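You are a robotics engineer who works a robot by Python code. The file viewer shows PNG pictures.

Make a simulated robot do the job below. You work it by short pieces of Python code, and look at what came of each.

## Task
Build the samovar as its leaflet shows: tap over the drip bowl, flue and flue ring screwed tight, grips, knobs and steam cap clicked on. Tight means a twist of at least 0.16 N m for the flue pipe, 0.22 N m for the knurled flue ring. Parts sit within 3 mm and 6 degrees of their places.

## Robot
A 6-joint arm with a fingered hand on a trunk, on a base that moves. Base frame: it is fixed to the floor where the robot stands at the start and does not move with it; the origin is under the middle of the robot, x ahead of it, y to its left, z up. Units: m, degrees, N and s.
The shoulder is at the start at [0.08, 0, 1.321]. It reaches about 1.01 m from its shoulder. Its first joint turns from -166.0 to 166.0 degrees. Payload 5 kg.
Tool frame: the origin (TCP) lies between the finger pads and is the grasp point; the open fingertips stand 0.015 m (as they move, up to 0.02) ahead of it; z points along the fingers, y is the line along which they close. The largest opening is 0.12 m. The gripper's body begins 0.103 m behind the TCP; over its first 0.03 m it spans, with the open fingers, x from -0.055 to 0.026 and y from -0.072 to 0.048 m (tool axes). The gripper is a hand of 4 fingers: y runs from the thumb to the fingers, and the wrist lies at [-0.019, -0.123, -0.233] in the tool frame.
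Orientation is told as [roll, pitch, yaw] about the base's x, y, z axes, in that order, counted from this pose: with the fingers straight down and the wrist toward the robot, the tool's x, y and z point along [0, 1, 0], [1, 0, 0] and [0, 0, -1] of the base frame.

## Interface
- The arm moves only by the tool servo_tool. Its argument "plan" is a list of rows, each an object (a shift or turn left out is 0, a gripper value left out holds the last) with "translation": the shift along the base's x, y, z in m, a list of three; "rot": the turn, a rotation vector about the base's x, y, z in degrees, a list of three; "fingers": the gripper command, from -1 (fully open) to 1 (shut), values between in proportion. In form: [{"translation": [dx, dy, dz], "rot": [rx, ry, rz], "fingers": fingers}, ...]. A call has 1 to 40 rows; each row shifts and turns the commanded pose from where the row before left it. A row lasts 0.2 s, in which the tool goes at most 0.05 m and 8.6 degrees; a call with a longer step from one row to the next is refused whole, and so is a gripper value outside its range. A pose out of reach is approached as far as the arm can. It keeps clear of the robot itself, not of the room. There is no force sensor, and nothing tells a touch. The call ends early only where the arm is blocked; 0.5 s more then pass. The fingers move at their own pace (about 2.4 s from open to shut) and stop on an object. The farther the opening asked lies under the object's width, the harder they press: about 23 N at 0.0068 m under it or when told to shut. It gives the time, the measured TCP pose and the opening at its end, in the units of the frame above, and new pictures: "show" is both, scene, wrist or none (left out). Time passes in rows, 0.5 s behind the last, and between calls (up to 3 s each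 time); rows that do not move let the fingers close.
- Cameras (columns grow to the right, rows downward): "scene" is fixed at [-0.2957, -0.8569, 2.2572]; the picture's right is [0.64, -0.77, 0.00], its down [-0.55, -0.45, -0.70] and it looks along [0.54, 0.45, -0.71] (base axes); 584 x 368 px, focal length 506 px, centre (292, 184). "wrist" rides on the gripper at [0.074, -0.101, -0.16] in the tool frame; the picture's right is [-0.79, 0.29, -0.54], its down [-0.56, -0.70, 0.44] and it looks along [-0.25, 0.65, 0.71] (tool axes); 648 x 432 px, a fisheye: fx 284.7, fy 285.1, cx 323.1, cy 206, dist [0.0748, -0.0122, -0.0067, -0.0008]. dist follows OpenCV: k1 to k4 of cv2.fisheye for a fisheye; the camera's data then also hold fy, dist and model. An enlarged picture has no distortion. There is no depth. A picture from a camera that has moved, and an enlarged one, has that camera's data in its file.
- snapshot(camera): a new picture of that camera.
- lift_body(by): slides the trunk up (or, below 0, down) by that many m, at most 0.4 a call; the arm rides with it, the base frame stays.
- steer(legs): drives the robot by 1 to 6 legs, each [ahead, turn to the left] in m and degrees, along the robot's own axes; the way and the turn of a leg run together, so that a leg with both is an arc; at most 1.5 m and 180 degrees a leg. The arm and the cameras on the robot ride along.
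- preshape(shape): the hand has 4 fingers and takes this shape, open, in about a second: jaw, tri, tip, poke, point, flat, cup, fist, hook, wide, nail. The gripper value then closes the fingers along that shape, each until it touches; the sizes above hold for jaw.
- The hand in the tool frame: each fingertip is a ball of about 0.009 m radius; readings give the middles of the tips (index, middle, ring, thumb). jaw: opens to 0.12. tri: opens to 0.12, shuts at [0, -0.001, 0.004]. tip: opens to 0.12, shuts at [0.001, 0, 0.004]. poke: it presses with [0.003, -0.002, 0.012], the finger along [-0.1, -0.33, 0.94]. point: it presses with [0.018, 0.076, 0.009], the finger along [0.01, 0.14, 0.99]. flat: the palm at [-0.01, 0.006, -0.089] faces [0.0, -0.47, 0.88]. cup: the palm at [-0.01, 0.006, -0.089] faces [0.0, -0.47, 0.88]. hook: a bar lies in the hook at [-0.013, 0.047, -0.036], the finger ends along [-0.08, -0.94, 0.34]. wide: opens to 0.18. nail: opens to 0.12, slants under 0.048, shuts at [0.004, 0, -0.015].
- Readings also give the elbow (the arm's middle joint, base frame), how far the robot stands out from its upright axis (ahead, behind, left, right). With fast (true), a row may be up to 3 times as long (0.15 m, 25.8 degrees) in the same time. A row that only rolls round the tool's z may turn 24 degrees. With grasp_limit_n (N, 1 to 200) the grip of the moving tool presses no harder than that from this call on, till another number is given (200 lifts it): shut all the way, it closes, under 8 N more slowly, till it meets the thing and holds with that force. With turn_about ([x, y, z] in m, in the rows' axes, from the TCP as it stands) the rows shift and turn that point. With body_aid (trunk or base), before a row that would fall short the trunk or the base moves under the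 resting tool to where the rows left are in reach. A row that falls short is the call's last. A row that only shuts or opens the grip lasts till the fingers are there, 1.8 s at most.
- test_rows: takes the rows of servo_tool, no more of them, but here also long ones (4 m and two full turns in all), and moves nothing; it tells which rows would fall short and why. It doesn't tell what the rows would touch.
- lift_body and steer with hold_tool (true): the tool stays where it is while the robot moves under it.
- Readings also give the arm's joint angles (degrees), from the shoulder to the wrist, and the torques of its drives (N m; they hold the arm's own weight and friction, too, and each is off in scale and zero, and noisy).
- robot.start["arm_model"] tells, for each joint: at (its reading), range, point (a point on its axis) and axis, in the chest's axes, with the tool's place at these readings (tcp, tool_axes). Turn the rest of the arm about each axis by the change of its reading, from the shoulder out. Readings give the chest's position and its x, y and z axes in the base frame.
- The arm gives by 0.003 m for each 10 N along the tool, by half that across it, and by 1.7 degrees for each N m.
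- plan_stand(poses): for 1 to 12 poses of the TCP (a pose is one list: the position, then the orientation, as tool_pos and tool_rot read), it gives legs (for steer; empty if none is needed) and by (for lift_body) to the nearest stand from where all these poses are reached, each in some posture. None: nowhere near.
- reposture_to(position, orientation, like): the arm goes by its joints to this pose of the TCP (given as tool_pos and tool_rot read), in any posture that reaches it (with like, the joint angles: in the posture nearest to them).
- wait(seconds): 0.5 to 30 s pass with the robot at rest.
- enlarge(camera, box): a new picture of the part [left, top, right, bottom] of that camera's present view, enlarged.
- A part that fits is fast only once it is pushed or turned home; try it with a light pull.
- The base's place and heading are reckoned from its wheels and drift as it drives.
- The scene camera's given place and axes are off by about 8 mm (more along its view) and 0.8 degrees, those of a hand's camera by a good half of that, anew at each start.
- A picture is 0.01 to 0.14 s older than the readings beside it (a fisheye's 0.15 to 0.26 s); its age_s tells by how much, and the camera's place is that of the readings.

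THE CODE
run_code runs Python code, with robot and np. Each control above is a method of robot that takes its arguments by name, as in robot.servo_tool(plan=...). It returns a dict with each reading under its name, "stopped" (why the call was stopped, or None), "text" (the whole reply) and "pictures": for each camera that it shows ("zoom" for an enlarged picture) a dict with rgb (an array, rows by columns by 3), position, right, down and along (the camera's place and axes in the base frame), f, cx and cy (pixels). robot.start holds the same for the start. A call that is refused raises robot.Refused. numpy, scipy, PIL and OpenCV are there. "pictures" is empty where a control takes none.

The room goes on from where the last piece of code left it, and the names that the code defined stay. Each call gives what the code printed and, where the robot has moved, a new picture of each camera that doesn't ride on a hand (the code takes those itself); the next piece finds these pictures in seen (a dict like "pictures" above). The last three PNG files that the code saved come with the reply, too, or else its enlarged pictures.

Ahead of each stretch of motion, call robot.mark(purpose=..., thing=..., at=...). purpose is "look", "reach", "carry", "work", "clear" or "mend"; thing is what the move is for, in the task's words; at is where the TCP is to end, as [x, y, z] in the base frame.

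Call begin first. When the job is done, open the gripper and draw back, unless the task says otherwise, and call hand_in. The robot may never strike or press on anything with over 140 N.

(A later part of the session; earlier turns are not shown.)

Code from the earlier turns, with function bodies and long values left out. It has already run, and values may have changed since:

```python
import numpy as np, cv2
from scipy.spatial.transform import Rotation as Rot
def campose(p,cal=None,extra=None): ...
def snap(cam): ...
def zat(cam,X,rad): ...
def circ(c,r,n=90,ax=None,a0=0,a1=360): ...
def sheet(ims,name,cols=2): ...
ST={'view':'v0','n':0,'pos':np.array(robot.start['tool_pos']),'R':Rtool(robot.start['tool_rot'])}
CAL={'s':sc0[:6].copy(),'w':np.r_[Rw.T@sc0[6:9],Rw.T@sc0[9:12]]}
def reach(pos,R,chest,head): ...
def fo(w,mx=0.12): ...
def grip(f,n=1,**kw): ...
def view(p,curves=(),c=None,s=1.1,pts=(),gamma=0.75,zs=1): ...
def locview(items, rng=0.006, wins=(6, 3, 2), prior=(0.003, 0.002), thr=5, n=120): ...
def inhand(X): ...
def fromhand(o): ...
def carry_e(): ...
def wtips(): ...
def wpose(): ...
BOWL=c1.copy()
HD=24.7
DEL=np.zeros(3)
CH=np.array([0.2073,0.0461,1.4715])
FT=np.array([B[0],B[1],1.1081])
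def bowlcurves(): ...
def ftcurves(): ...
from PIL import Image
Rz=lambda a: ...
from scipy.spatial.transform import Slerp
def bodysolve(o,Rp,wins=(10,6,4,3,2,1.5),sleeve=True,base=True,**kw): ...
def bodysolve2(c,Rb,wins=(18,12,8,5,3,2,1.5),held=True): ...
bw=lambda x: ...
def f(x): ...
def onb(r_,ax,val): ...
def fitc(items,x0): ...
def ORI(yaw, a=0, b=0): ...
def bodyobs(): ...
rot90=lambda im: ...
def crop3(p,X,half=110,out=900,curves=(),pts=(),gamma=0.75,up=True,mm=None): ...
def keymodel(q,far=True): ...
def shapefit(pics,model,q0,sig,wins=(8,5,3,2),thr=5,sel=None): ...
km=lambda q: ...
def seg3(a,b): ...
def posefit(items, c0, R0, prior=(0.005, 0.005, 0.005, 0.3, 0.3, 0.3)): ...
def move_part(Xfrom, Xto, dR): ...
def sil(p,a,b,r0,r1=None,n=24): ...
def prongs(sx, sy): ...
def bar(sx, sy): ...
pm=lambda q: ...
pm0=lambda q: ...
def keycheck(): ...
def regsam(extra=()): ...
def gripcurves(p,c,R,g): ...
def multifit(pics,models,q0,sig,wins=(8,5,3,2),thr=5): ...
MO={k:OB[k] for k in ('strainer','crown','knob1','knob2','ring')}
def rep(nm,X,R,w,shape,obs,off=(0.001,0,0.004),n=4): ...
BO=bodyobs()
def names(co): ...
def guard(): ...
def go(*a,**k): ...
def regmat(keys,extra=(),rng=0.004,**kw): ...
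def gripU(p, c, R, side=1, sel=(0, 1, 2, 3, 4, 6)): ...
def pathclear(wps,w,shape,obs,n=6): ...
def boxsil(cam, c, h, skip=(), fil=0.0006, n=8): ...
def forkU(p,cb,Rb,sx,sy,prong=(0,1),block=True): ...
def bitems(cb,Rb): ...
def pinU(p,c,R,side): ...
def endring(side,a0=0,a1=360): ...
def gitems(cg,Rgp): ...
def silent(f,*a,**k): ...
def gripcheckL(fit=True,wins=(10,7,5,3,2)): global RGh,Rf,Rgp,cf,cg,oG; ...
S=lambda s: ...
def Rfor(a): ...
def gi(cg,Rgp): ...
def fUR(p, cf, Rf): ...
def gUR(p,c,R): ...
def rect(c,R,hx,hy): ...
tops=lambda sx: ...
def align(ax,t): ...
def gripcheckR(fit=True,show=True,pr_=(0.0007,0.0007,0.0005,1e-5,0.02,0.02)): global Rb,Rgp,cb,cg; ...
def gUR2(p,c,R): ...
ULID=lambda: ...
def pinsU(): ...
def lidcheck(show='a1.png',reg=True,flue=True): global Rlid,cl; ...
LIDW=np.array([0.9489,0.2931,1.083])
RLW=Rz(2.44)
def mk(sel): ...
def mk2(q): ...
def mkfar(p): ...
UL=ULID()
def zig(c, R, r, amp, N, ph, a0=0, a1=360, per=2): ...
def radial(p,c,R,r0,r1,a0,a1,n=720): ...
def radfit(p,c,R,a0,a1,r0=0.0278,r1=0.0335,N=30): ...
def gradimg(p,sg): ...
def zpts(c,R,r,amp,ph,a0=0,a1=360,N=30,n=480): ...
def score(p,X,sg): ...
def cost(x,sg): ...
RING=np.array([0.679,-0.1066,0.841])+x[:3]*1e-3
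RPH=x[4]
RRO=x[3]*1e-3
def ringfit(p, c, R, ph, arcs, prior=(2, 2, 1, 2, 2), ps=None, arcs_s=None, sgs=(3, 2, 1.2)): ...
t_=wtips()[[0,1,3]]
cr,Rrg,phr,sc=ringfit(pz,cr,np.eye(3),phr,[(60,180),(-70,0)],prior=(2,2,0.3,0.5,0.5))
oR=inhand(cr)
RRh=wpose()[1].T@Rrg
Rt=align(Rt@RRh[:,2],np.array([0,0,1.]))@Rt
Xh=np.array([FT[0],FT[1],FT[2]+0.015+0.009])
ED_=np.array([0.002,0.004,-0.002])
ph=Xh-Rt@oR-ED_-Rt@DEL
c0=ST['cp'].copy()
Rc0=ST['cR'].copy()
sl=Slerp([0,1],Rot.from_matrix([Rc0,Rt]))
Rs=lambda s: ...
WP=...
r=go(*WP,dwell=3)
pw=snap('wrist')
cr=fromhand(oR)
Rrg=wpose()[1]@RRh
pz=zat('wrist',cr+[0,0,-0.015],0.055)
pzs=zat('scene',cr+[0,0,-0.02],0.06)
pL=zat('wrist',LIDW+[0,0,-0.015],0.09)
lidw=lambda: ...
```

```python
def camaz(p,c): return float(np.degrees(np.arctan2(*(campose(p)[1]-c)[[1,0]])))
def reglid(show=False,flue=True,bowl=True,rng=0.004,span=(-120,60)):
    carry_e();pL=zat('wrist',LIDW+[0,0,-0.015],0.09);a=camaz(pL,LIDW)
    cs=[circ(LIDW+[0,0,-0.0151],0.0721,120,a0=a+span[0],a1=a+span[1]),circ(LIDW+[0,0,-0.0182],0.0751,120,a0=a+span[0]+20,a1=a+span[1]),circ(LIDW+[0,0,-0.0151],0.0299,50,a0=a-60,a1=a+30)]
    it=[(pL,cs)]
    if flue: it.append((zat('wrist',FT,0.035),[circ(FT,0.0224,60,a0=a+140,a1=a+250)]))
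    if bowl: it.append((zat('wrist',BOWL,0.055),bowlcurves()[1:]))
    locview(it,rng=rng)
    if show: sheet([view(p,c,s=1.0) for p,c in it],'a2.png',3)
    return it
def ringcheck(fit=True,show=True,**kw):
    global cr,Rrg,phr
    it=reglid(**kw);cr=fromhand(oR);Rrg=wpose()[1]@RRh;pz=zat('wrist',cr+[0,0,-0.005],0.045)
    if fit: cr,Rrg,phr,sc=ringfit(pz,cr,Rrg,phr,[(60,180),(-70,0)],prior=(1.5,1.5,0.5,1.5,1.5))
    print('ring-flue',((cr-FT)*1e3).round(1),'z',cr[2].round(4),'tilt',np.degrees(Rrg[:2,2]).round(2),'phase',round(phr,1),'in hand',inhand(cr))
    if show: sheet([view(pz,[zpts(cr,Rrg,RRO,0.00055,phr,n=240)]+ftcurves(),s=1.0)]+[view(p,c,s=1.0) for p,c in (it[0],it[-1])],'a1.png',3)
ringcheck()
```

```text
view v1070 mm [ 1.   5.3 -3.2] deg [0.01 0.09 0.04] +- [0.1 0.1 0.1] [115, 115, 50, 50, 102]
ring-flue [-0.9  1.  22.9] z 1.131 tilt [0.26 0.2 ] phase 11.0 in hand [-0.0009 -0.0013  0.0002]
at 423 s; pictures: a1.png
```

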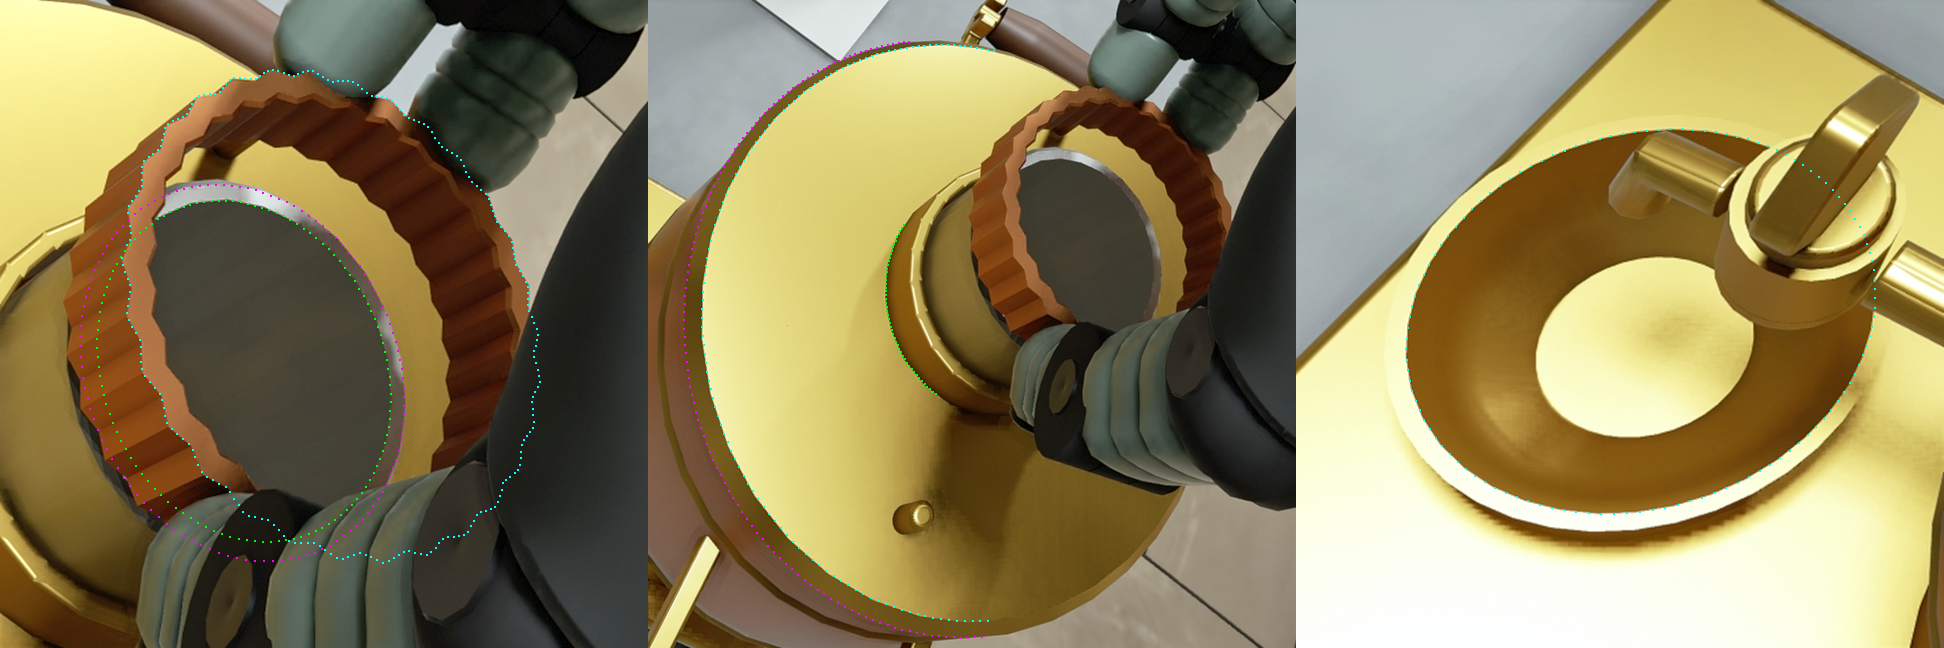

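```python
oR=inhand(cr);RRh=wpose()[1].T@Rrg
p1,R1=move_part(cr,np.array([FT[0],FT[1],1.126]),align(Rrg[:,2],np.array([0,0,1.])))
r=go((p1,R1,None,0.003),(p1+[0,0,-0.013],R1,None,0.003),dwell=2)
ringcheck()
```

```text
[v1071] t=424.8 pos [0.9487, 0.2898, 1.119] rot [-0.3, -2.2, 91.9] open 0.0517 | dev mm [1.6 0.8 2.9] deg [ 0.1 -0.2 -0.1] | q [18.1, 56.4, 0.0, 51.6, 39.8, -100.7, -75.1] tq [-1.04, 28.22, -0.79, 10.11, 1.54, 0.33, 0.08]  
view v1071 mm [ 0.2  4.9 -2.6] deg [0.03 0.03 0.02] +- [0.1 0.1 0.1] [119, 116, 50, 52, 100]
ring-flue [0.3 0.8 6.1] z 1.1142 tilt [-0.15 -0.08] phase 11.6 in hand [-0.0013 -0.0012  0.0004]
at 425 s; pictures: scene, a1.png
```

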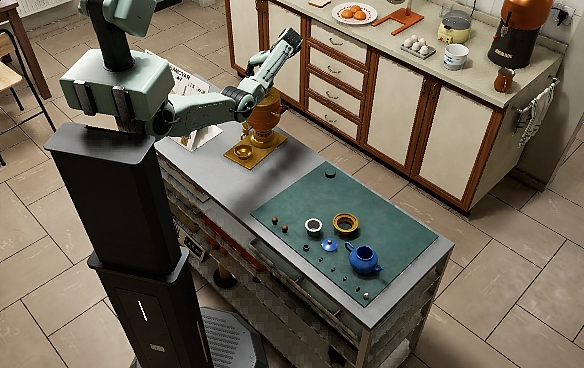

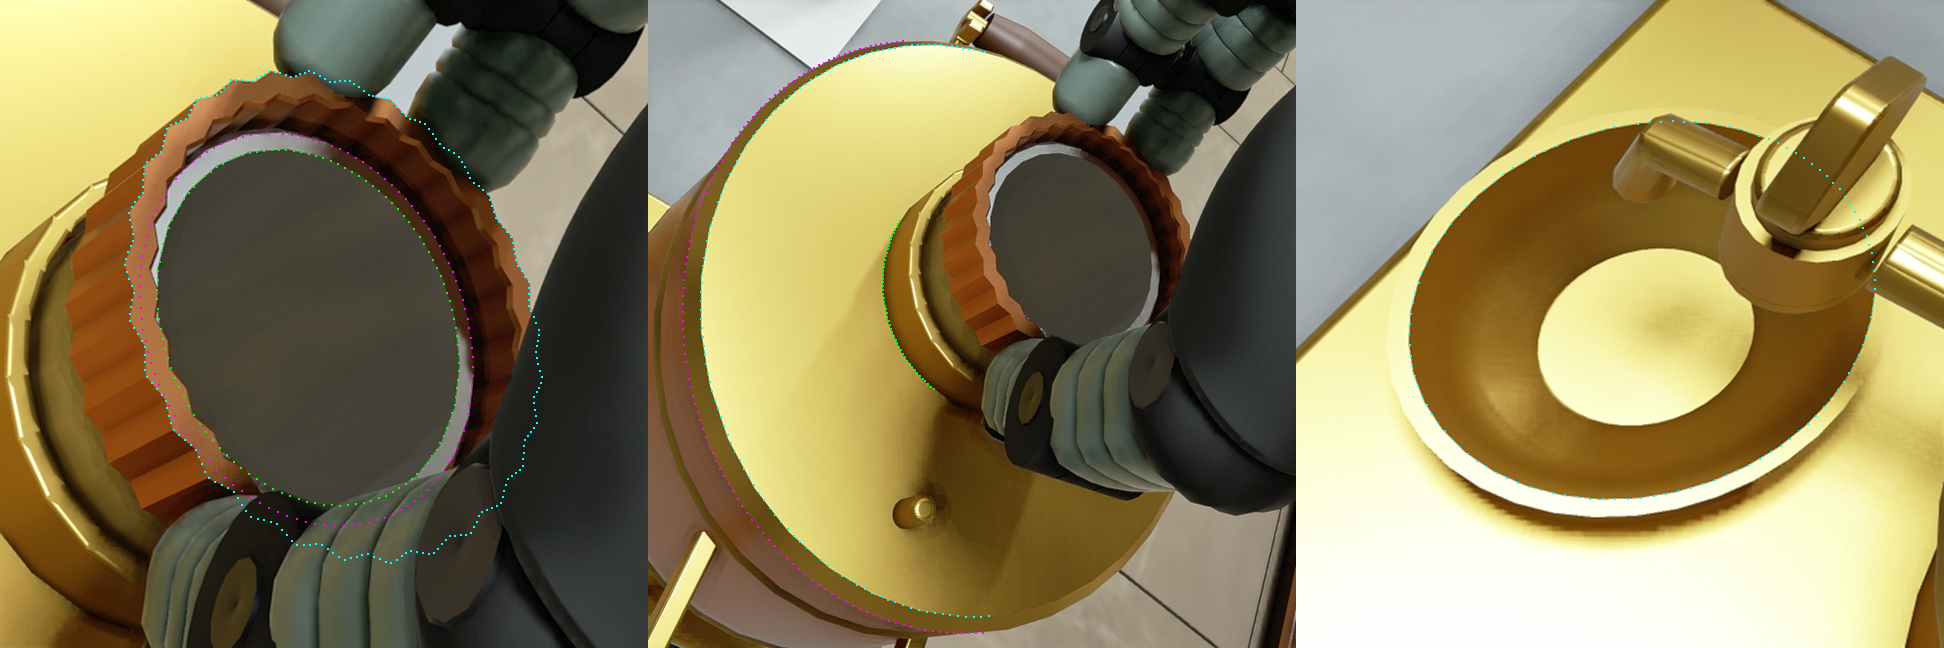

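```python
r=go((ST['cp']+[-0.0002,-0.0006,-0.009],ST['cR'],None,0.002),dwell=2)
ringcheck()
```

```text
[v1072] t=426.7 pos [0.9479, 0.2886, 1.109] rot [-0.3, -2.2, 91.9] open 0.0514 | dev mm [1.  0.2 1.9] deg [ 0.1 -0.2 -0.1] | q [18.2, 56.0, 0.0, 50.8, 39.7, -99.9, -75.9] tq [-0.18, 29.1, -1.48, 11.07, 1.37, 0.52, -0.19]  
view v1072 mm [ 1.2  5.1 -4.6] deg [0.   0.07 0.  ] +- [0.1 0.1 0.1] [114, 113, 50, 48, 101]
ring-flue [ 0.2 -0.3 -3.1] z 1.105 tilt [ 0.19 -0.1 ] phase 11.8 in hand [-0.0012 -0.0012  0.0002]
at 427 s; pictures: scene, a1.png
```

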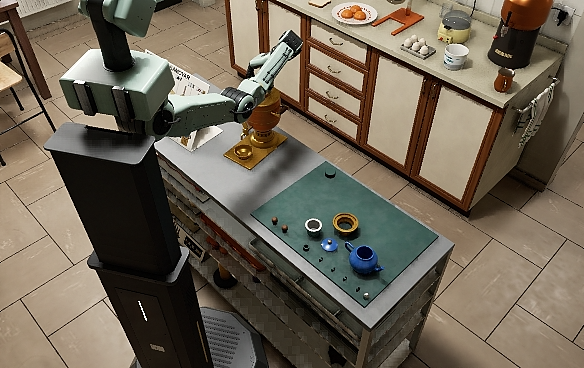

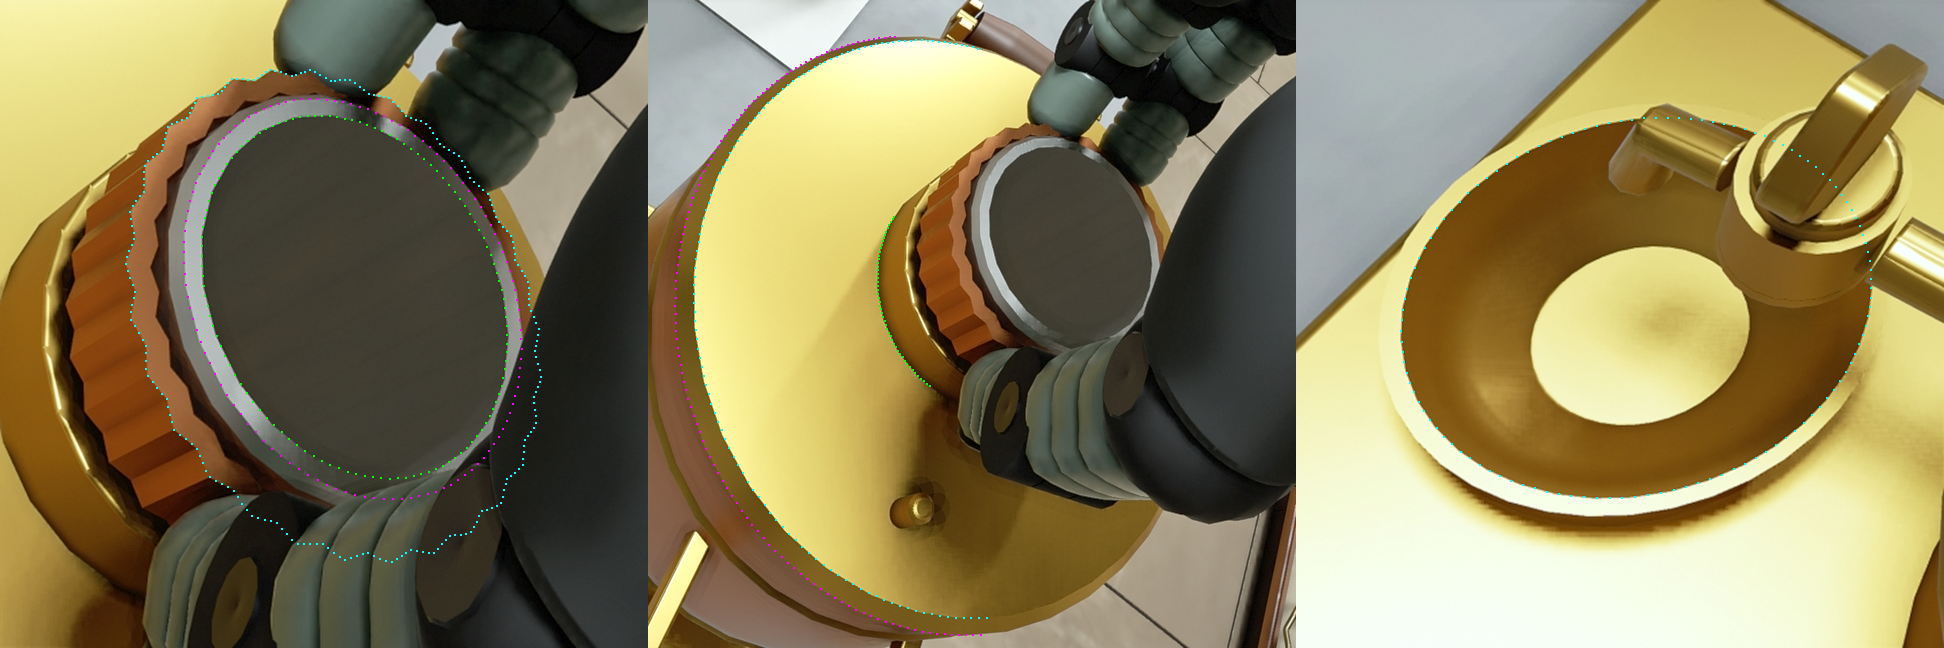

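```python
r=go((ST['cp']+[0,0.0001,-0.0045],ST['cR'],None,0.0015),dwell=2)
ringcheck()
```

```text
[v1073] t=428.4 pos [0.9484, 0.2891, 1.1074] rot [-0.3, -2.0, 92.1] open 0.0513 | dev mm [1.5 0.6 4.8] deg [-0.1 -0.2  0.1] | q [18.1, 55.9, 0.0, 50.6, 39.5, -99.6, -76.1] tq [-1.51, 25.22, -1.23, 9.76, 0.82, 0.26, -0.12]  
view v1073 mm [ 0.9  5.3 -2.5] deg [-0.05  0.09  0.05] +- [0.1 0.1 0.1] [114, 116, 50, 47, 99]
ring-flue [-0.1  0.2 -4.8] z 1.1033 tilt [1.1  0.28] phase 11.8 in hand [-0.0013 -0.0013  0.0004]
at 428 s; pictures: scene, a1.png
```

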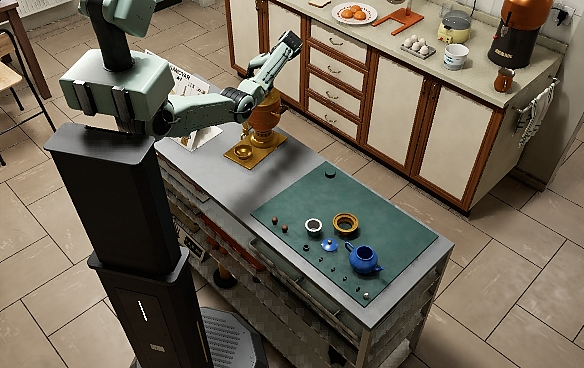

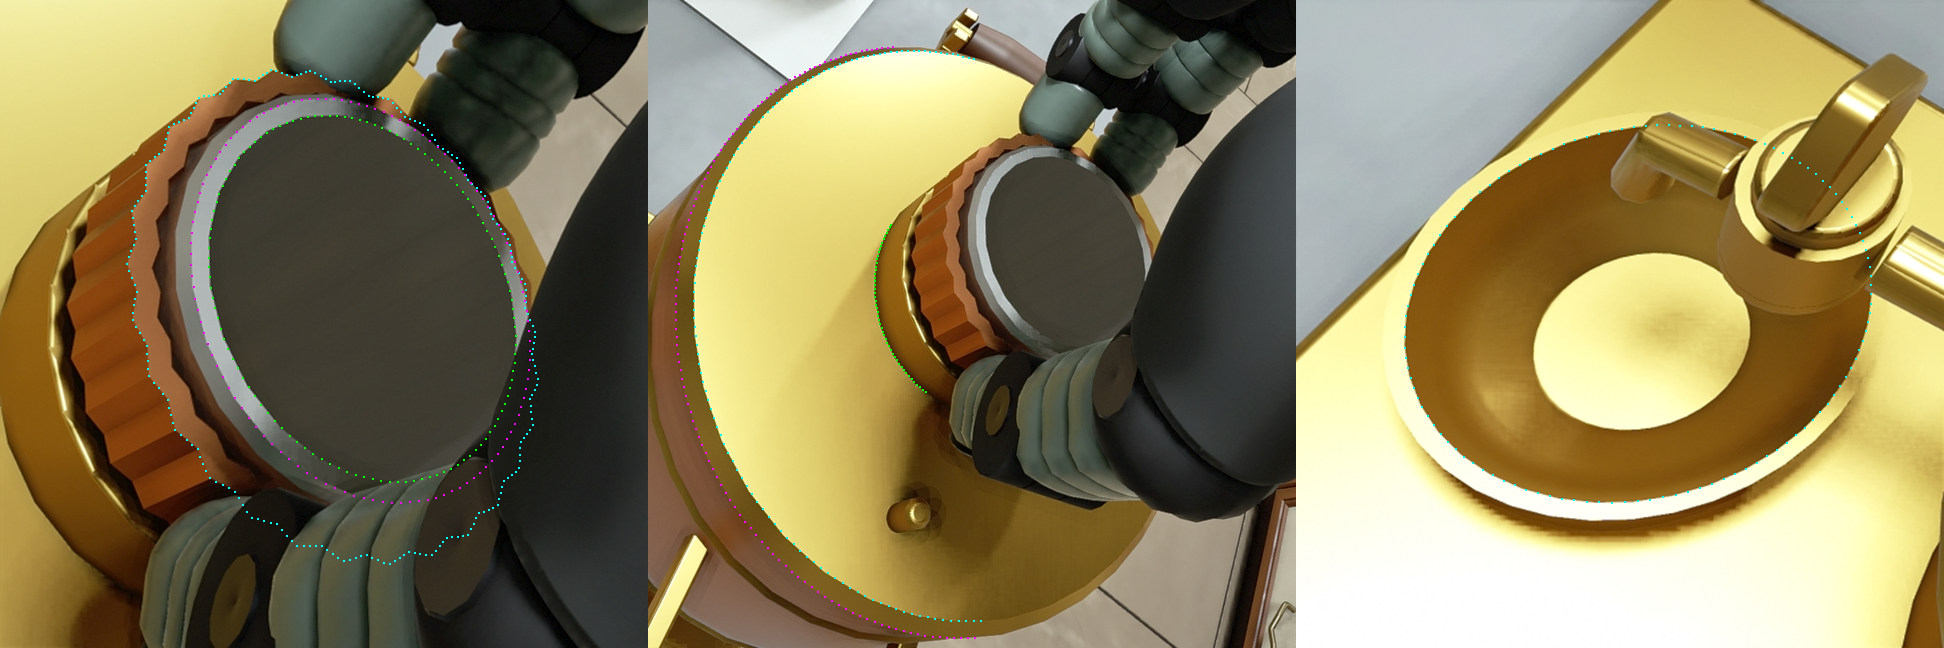

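```python
oR=np.array([-0.0012,-0.0012,0.0003])
def orbit(dyaw,dz=0.0,w=7.5,f=None,dwell=2,o=None,**kw):
    o=(DEL+oR) if o is None else o
    n=max(1,int(np.ceil(abs(dyaw)/20)));p0=ST['cp'].copy();Ra=ST['cR'].copy();W=[]
    for k in range(1,n+1):
        Rk=Rz(dyaw*k/n)@Ra;W.append((p0+(Ra-Rk)@o+[0,0,dz*k/n],Rk,f))
    return go(*W,w=w,dwell=dwell,**kw)
print(DEL)
robot.mark(purpose='work',thing='knurled flue ring',at=[float(FT[0]),float(FT[1]),1.10])
r=orbit(-85,dz=0.0)
ringcheck(bowl=False)
```

```text
[0. 0. 0.]
[v1074] t=431.7 pos [0.9498, 0.2896, 1.1075] rot [0.1, -2.2, 7.2] open 0.0511 | dev mm [0.6 0.9 4.9] deg [ 0.2 -0.1  0.2] | q [6.8, 36.3, 0.0, 89.7, -6.6, -87.5, 8.6] tq [0.01, 20.9, -0.58, 9.7, -0.06, 1.29, -0.08]  
view v1074 mm [ 1.1  4.6 -6.7] deg [ 0.02  0.02 -0.  ] +- [0.1 0.1 0.1] [47, 64, 30, 29]
ring-flue [ 0.8 -0.3 -8.1] z 1.1 tilt [ 0.15 -0.62] phase 11.9 in hand [-0.0012 -0.0013  0.0005]
at 432 s; pictures: scene, a1.png
```

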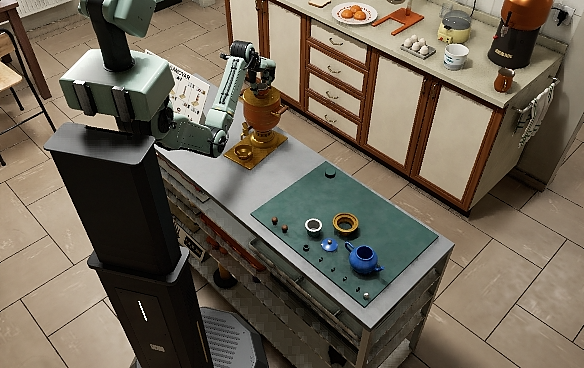

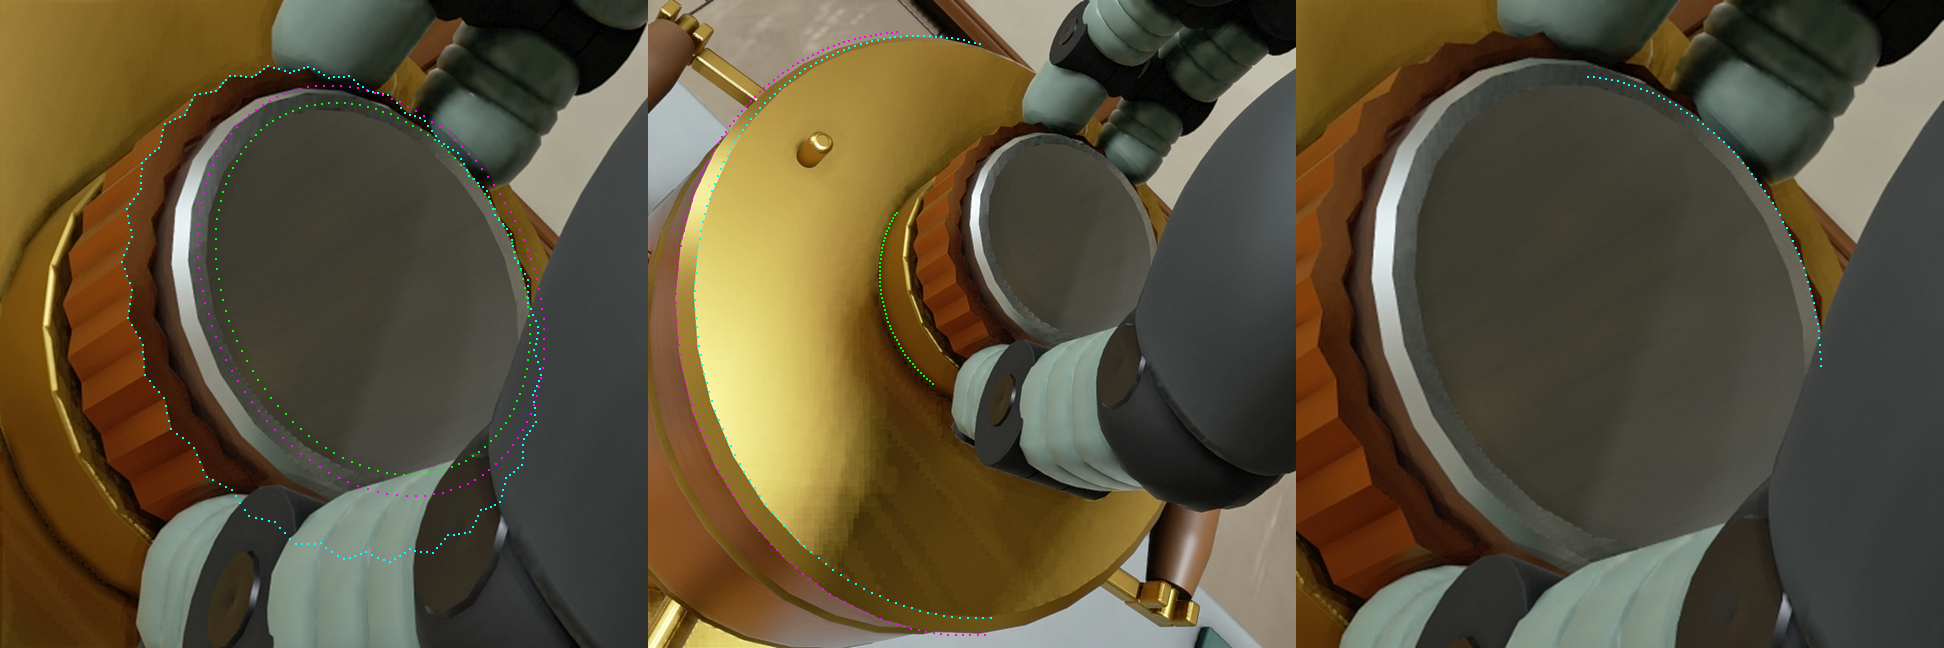

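```python
def reglid(show=False,flue=True,bowl=False,rng=0.003,span=(-120,60),reset=True):
    if reset: CAL[ST['view']]=np.r_[0.001,0.005,-0.0032,0,0,0]
    pL=zat('wrist',LIDW+[0,0,-0.015],0.09);a=camaz(pL,LIDW)
    cs=[circ(LIDW+[0,0,-0.0151],0.0721,120,a0=a+span[0],a1=a+span[1]),circ(LIDW+[0,0,-0.0182],0.0751,120,a0=a+span[0]+20,a1=a+span[1]),circ(LIDW+[0,0,-0.0151],0.0299,50,a0=a-60,a1=a+30)]
    it=[(pL,cs)]
    if bowl: it.append((zat('wrist',BOWL,0.055),bowlcurves()[1:]))
    locview(it,rng=rng)
    if flue:
        it.append((zat('wrist',FT,0.035),[circ(FT,0.0224,60,a0=a-100,a1=a+40),circ(FT,0.0247,60,a0=a-100,a1=a+40)]));locview(it,rng=0.0005,wins=(4,3,2))
    if show: sheet([view(p,c,s=1.0) for p,c in it],'a2.png',3)
    return it
ringcheck()
```

```text
view v1074 mm [ 0.5  5.1 -3.5] deg [ 0.01 -0.    0.  ] +- [0.1 0.1 0.3] [108, 117, 40]
view v1074 mm [ 0.4  4.9 -3.6] deg [ 0.12 -0.05 -0.  ] +- [0.1 0.1 0.2] [105, 117, 40, 42, 47]
ring-flue [ 0.   0.1 -4.9] z 1.1032 tilt [ 0.09 -0.75] phase 11.9 in hand [-0.0012 -0.0013  0.0004]
at 432 s; pictures: a1.png
```

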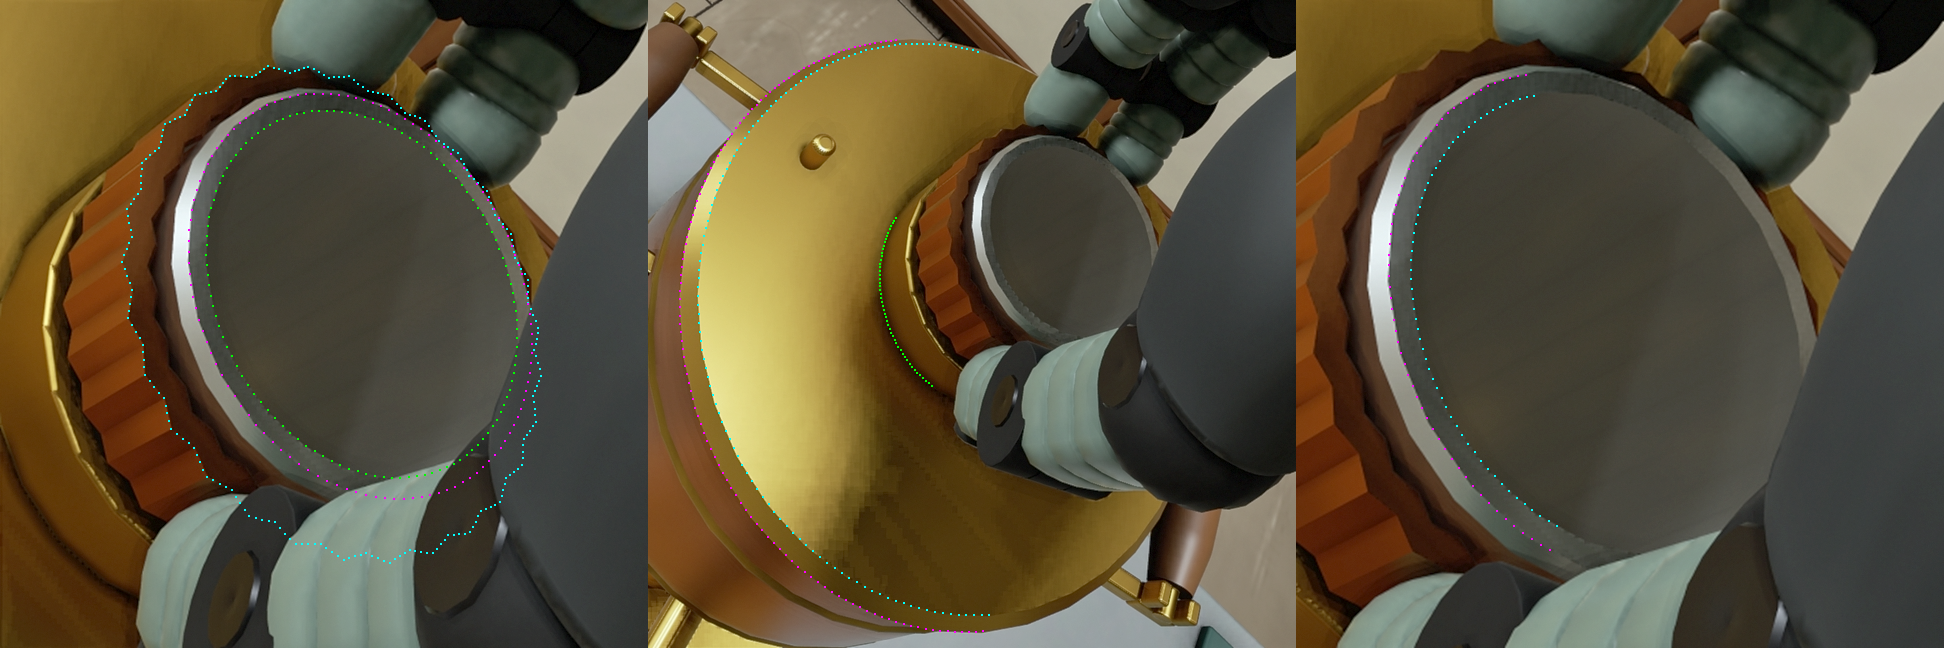

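```python
r=orbit(-85,dz=0.0)
ringcheck()
pzs=zat('scene',FT+[0,0,-0.02],0.045)
sheet([view(pzs,[zpts(cr,Rrg,RRO,0.00055,phr,n=240),circ(cr-[0,0,0.015],0.03),circ(LIDW,0.0299)],s=1.3),view(pzs,[],s=1.3)],'a2.png',2)
```

```text
[v1075] t=435.0 pos [0.9508, 0.2868, 1.1065] rot [0.0, -2.0, -78.1] open 0.0511 | dev mm [1.2 0.3 3.9] deg [ 0.1 -0.1 -0.1] | q [-3.4, 58.7, 0.0, 44.8, -40.1, -110.6, 93.9] tq [-0.73, 25.69, -1.21, 9.33, -0.85, -0.08, -0.16]  
view v1075 mm [ 1.5  5.  -3. ] deg [-0. -0. -0.] +- [0.1 0.1 0.3] [116, 115, 41]
view v1075 mm [ 1.4  5.1 -3. ] deg [-0.02 -0.05 -0.  ] +- [0.1 0.1 0.2] [116, 111, 41, 30, 50]
ring-flue [-0.1 -0.3 -5.5] z 1.1026 tilt [-0.1   0.26] phase 12.1 in hand [-0.0012 -0.0013  0.0004]
at 435 s; pictures: scene, a1.png, a2.png
```

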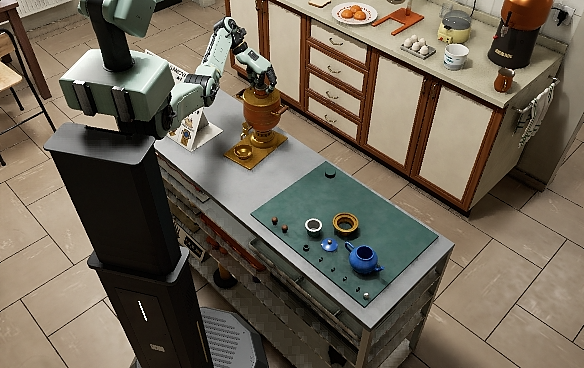

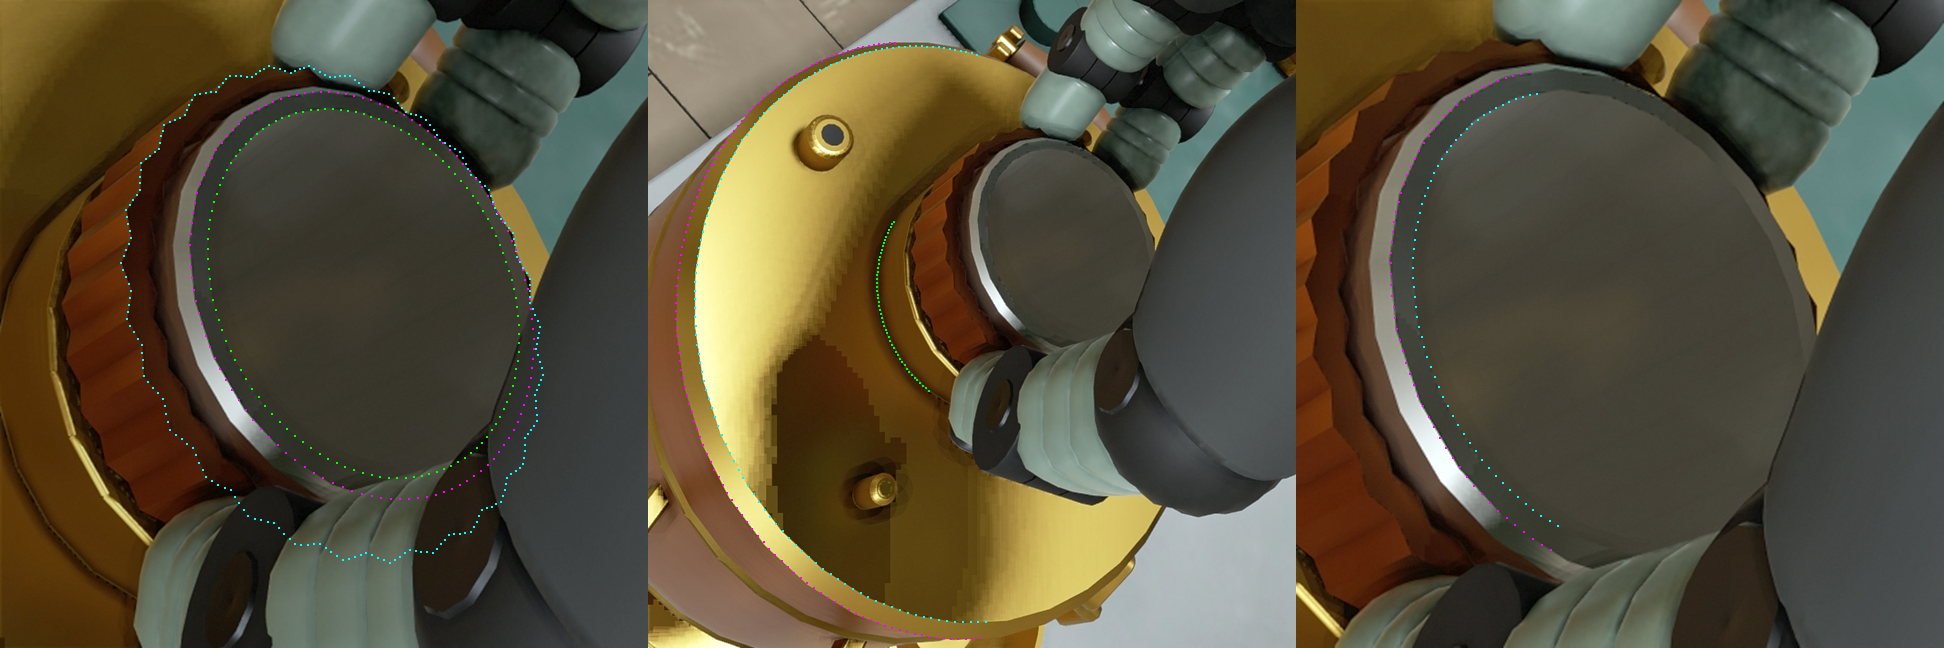

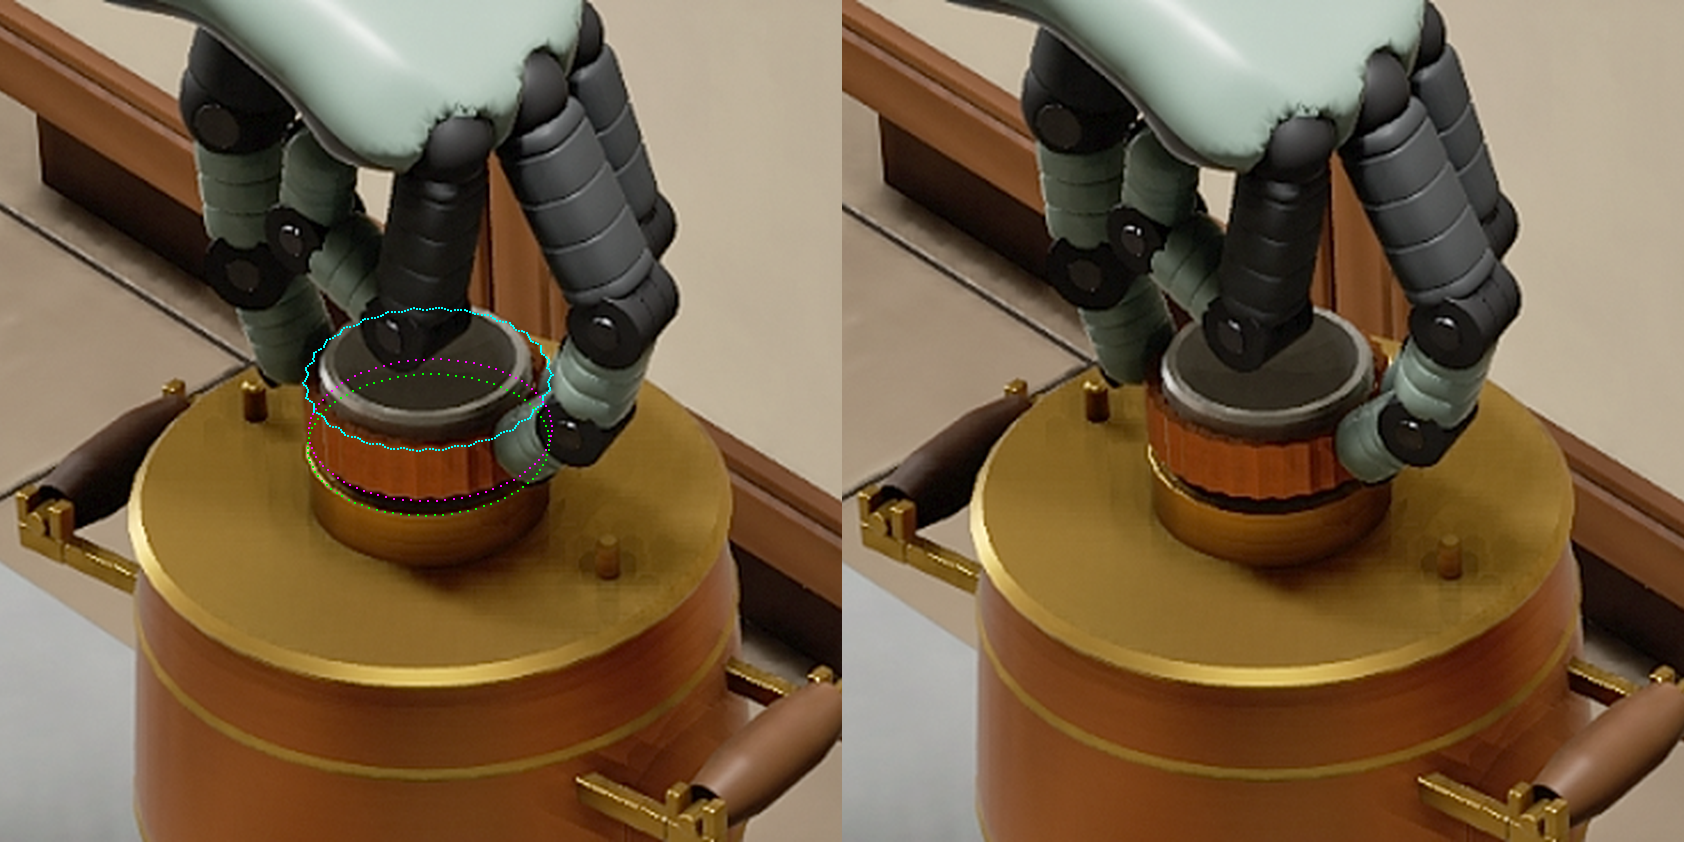

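```python
def ringz(show=False):
    # the ring on the flue's axis: height and knurl phase from the wrist view
    global ZR,PHW
    silent(reglid);pz=zat('wrist',np.r_[FT[:2],ZR-0.005],0.045);a=camaz(pz,FT)
    best=None
    for z in ZR+np.arange(-0.003,0.0011,0.0002):
        for ph in np.arange(0,12,0.5):
            s=sum(score(pz,zpts(np.r_[FT[:2],z+dz],np.eye(3),RRO,0.00055,ph,a-80,a+35),1.5) for dz in (0,-0.015))
            if best is None or s>best[0]: best=(s,z,ph)
    _,ZR,PHW=best;print('ring top',round(ZR,4),'phase',PHW,'in hand',inhand(np.r_[FT[:2],ZR]))
    if show: sheet([view(pz,[zpts(np.r_[FT[:2],ZR+dz],np.eye(3),RRO,0.00055,PHW,a-80,a+35,n=240) for dz in (0,-0.015)],s=1.0,pts=wtips())],'a1.png',1)
ZR=1.1026;ringz()
r=grip(fo(0.073))
r=orbit(170,dz=0.0005,w=8.3,dwell=0)
r=grip(1,grasp_limit_n=9);ringz()
r=orbit(-170,dz=-0.0018)
ringz(True)
```

```text
ring top 1.1028 phase 11.5 in hand [-0.0011 -0.0016  0.0001]
[v1076] t=436.5 pos [0.9496, 0.2869, 1.1058] rot [-0.1, -2.0, -77.9] open 0.0744 | dev mm [-0.   0.4  3.2] deg [ 0.1 -0.   0.1] | q [-3.4, 58.6, 0.0, 44.8, -40.2, -110.4, 93.8] tq [-0.63, 28.79, -1.37, 10.51, -1.11, 0.13, -0.16]  
[v1077] t=441.5 pos [0.9478, 0.2887, 1.1065] rot [-0.2, -2.1, 92.5] open 0.0747 | dev mm [0.9 0.1 3.4] deg [ 0.  -0.1  0.5] | q [18.1, 56.1, 0.0, 50.1, 39.7, -99.7, -76.7] tq [-0.74, 27.29, -1.14, 11.31, 1.57, 0.4, 0.03]  
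[v1078] t=443.3 pos [0.9476, 0.2891, 1.1062] rot [-0.2, -2.2, 92.3] open 0.0535 | dev mm [0.7 0.5 3.1] deg [ 0.1 -0.1  0.3] | q [18.1, 55.9, 0.0, 50.3, 39.8, -99.7, -76.5] tq [0.62, 28.52, -0.38, 10.92, 1.44, -0.14, 0.08]  
ring top 1.103 phase 11.5 in hand [-0.0018 -0.0013 -0.0018]
[v1079] t=449.0 pos [0.9512, 0.2869, 1.1057] rot [0.0, -2.1, -77.9] open 0.0528 | dev mm [1.6 0.4 4.4] deg [-0.  -0.1  0.1] | q [-3.3, 58.5, 0.0, 44.9, -40.3, -110.3, 93.8] tq [-0.34, 25.74, -0.5, 8.19, -1.11, -0.69, -0.11]  
ring top 1.102 phase 9.5 in hand [-0.0019 -0.0027 -0.0015]
at 449 s; pictures: scene, a1.png
```

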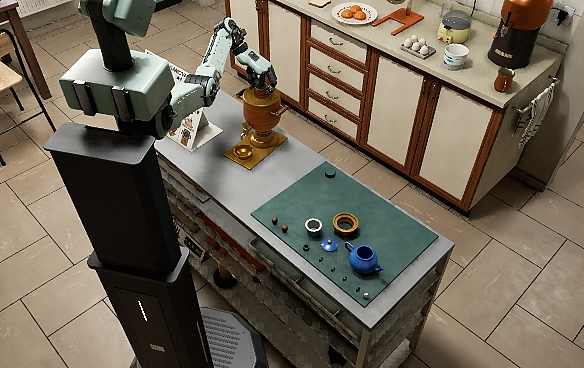

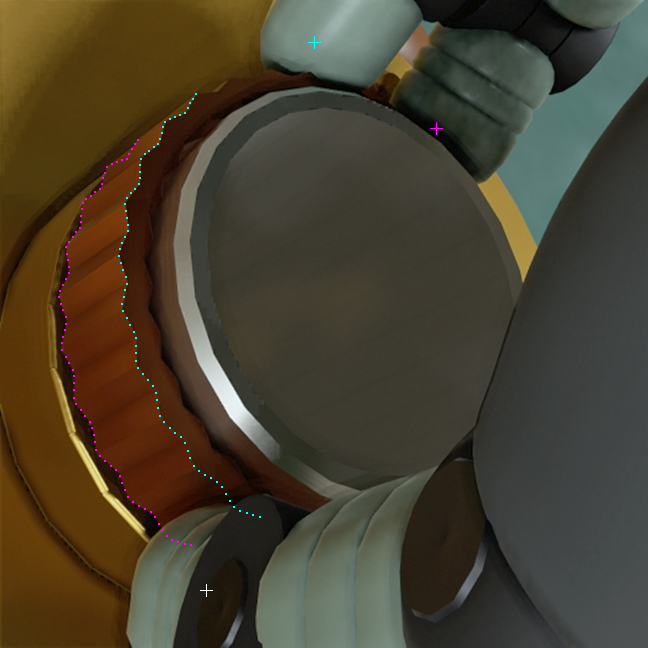

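```python
oR=np.array([-0.0015,-0.0017,0])
r=grip(fo(0.071))
r=orbit(170,dz=0.0012,w=8.3,dwell=0)
r=grip(1,grasp_limit_n=9);ringz()
r=orbit(-170,dz=-0.0015)
ringz(True)
pzs=zat('scene',FT+[0,0,-0.02],0.045)
sheet([view(pzs,[circ(np.r_[FT[:2],ZR-0.015],0.03),circ(LIDW,0.0299)],s=1.3),view(pzs,[],s=1.3)],'a2.png',2)
```

```text
[v1080] t=450.3 pos [0.9495, 0.2862, 1.1036] rot [-0.1, -2.2, -77.7] open 0.0713 | dev mm [-0.1 -0.3  2.3] deg [-0.1 -0.   0.3] | q [-3.4, 58.3, 0.0, 44.9, -40.4, -110.3, 93.7] tq [-0.95, 28.42, -1.18, 10.91, -1.18, 0.11, -0.11]  
[v1081] t=455.2 pos [0.9463, 0.2901, 1.1062] rot [-0.3, -2.2, 92.2] open 0.0712 | dev mm [0.1 0.6 3.7] deg [ 0.1 -0.2  0.2] | q [18.0, 55.6, 0.0, 51.0, 39.6, -99.8, -76.3] tq [-0.33, 27.31, -0.59, 10.72, 1.52, 0.27, 0.02]  
[v1082] t=456.5 pos [0.9469, 0.2895, 1.1047] rot [-0.3, -2.1, 92.2] open 0.0535 | dev mm [0.7 0.  2.2] deg [ 0.  -0.2  0.2] | q [18.0, 55.6, 0.0, 50.8, 39.6, -99.7, -76.2] tq [1.12, 28.3, -0.56, 10.78, 1.49, 0.62, 0.02]  
ring top 1.102 phase 9.0 in hand [-0.0032 -0.0034 -0.0012]
[v1083] t=462.1 pos [0.9518, 0.2861, 1.1041] rot [0.2, -2.0, -78.0] open 0.0507 | dev mm [ 2.2 -0.4  3.1] deg [ 0.1 -0.3  0. ] | q [-3.3, 58.5, 0.0, 44.8, -40.3, -110.1, 94.0] tq [0.8, 25.75, -0.84, 8.77, -1.15, -0.9, -0.28]  
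ring top 1.101 phase 8.0 in hand [-0.0029 -0.0031 -0.0008]
at 462 s; pictures: scene, a1.png, a2.png
```

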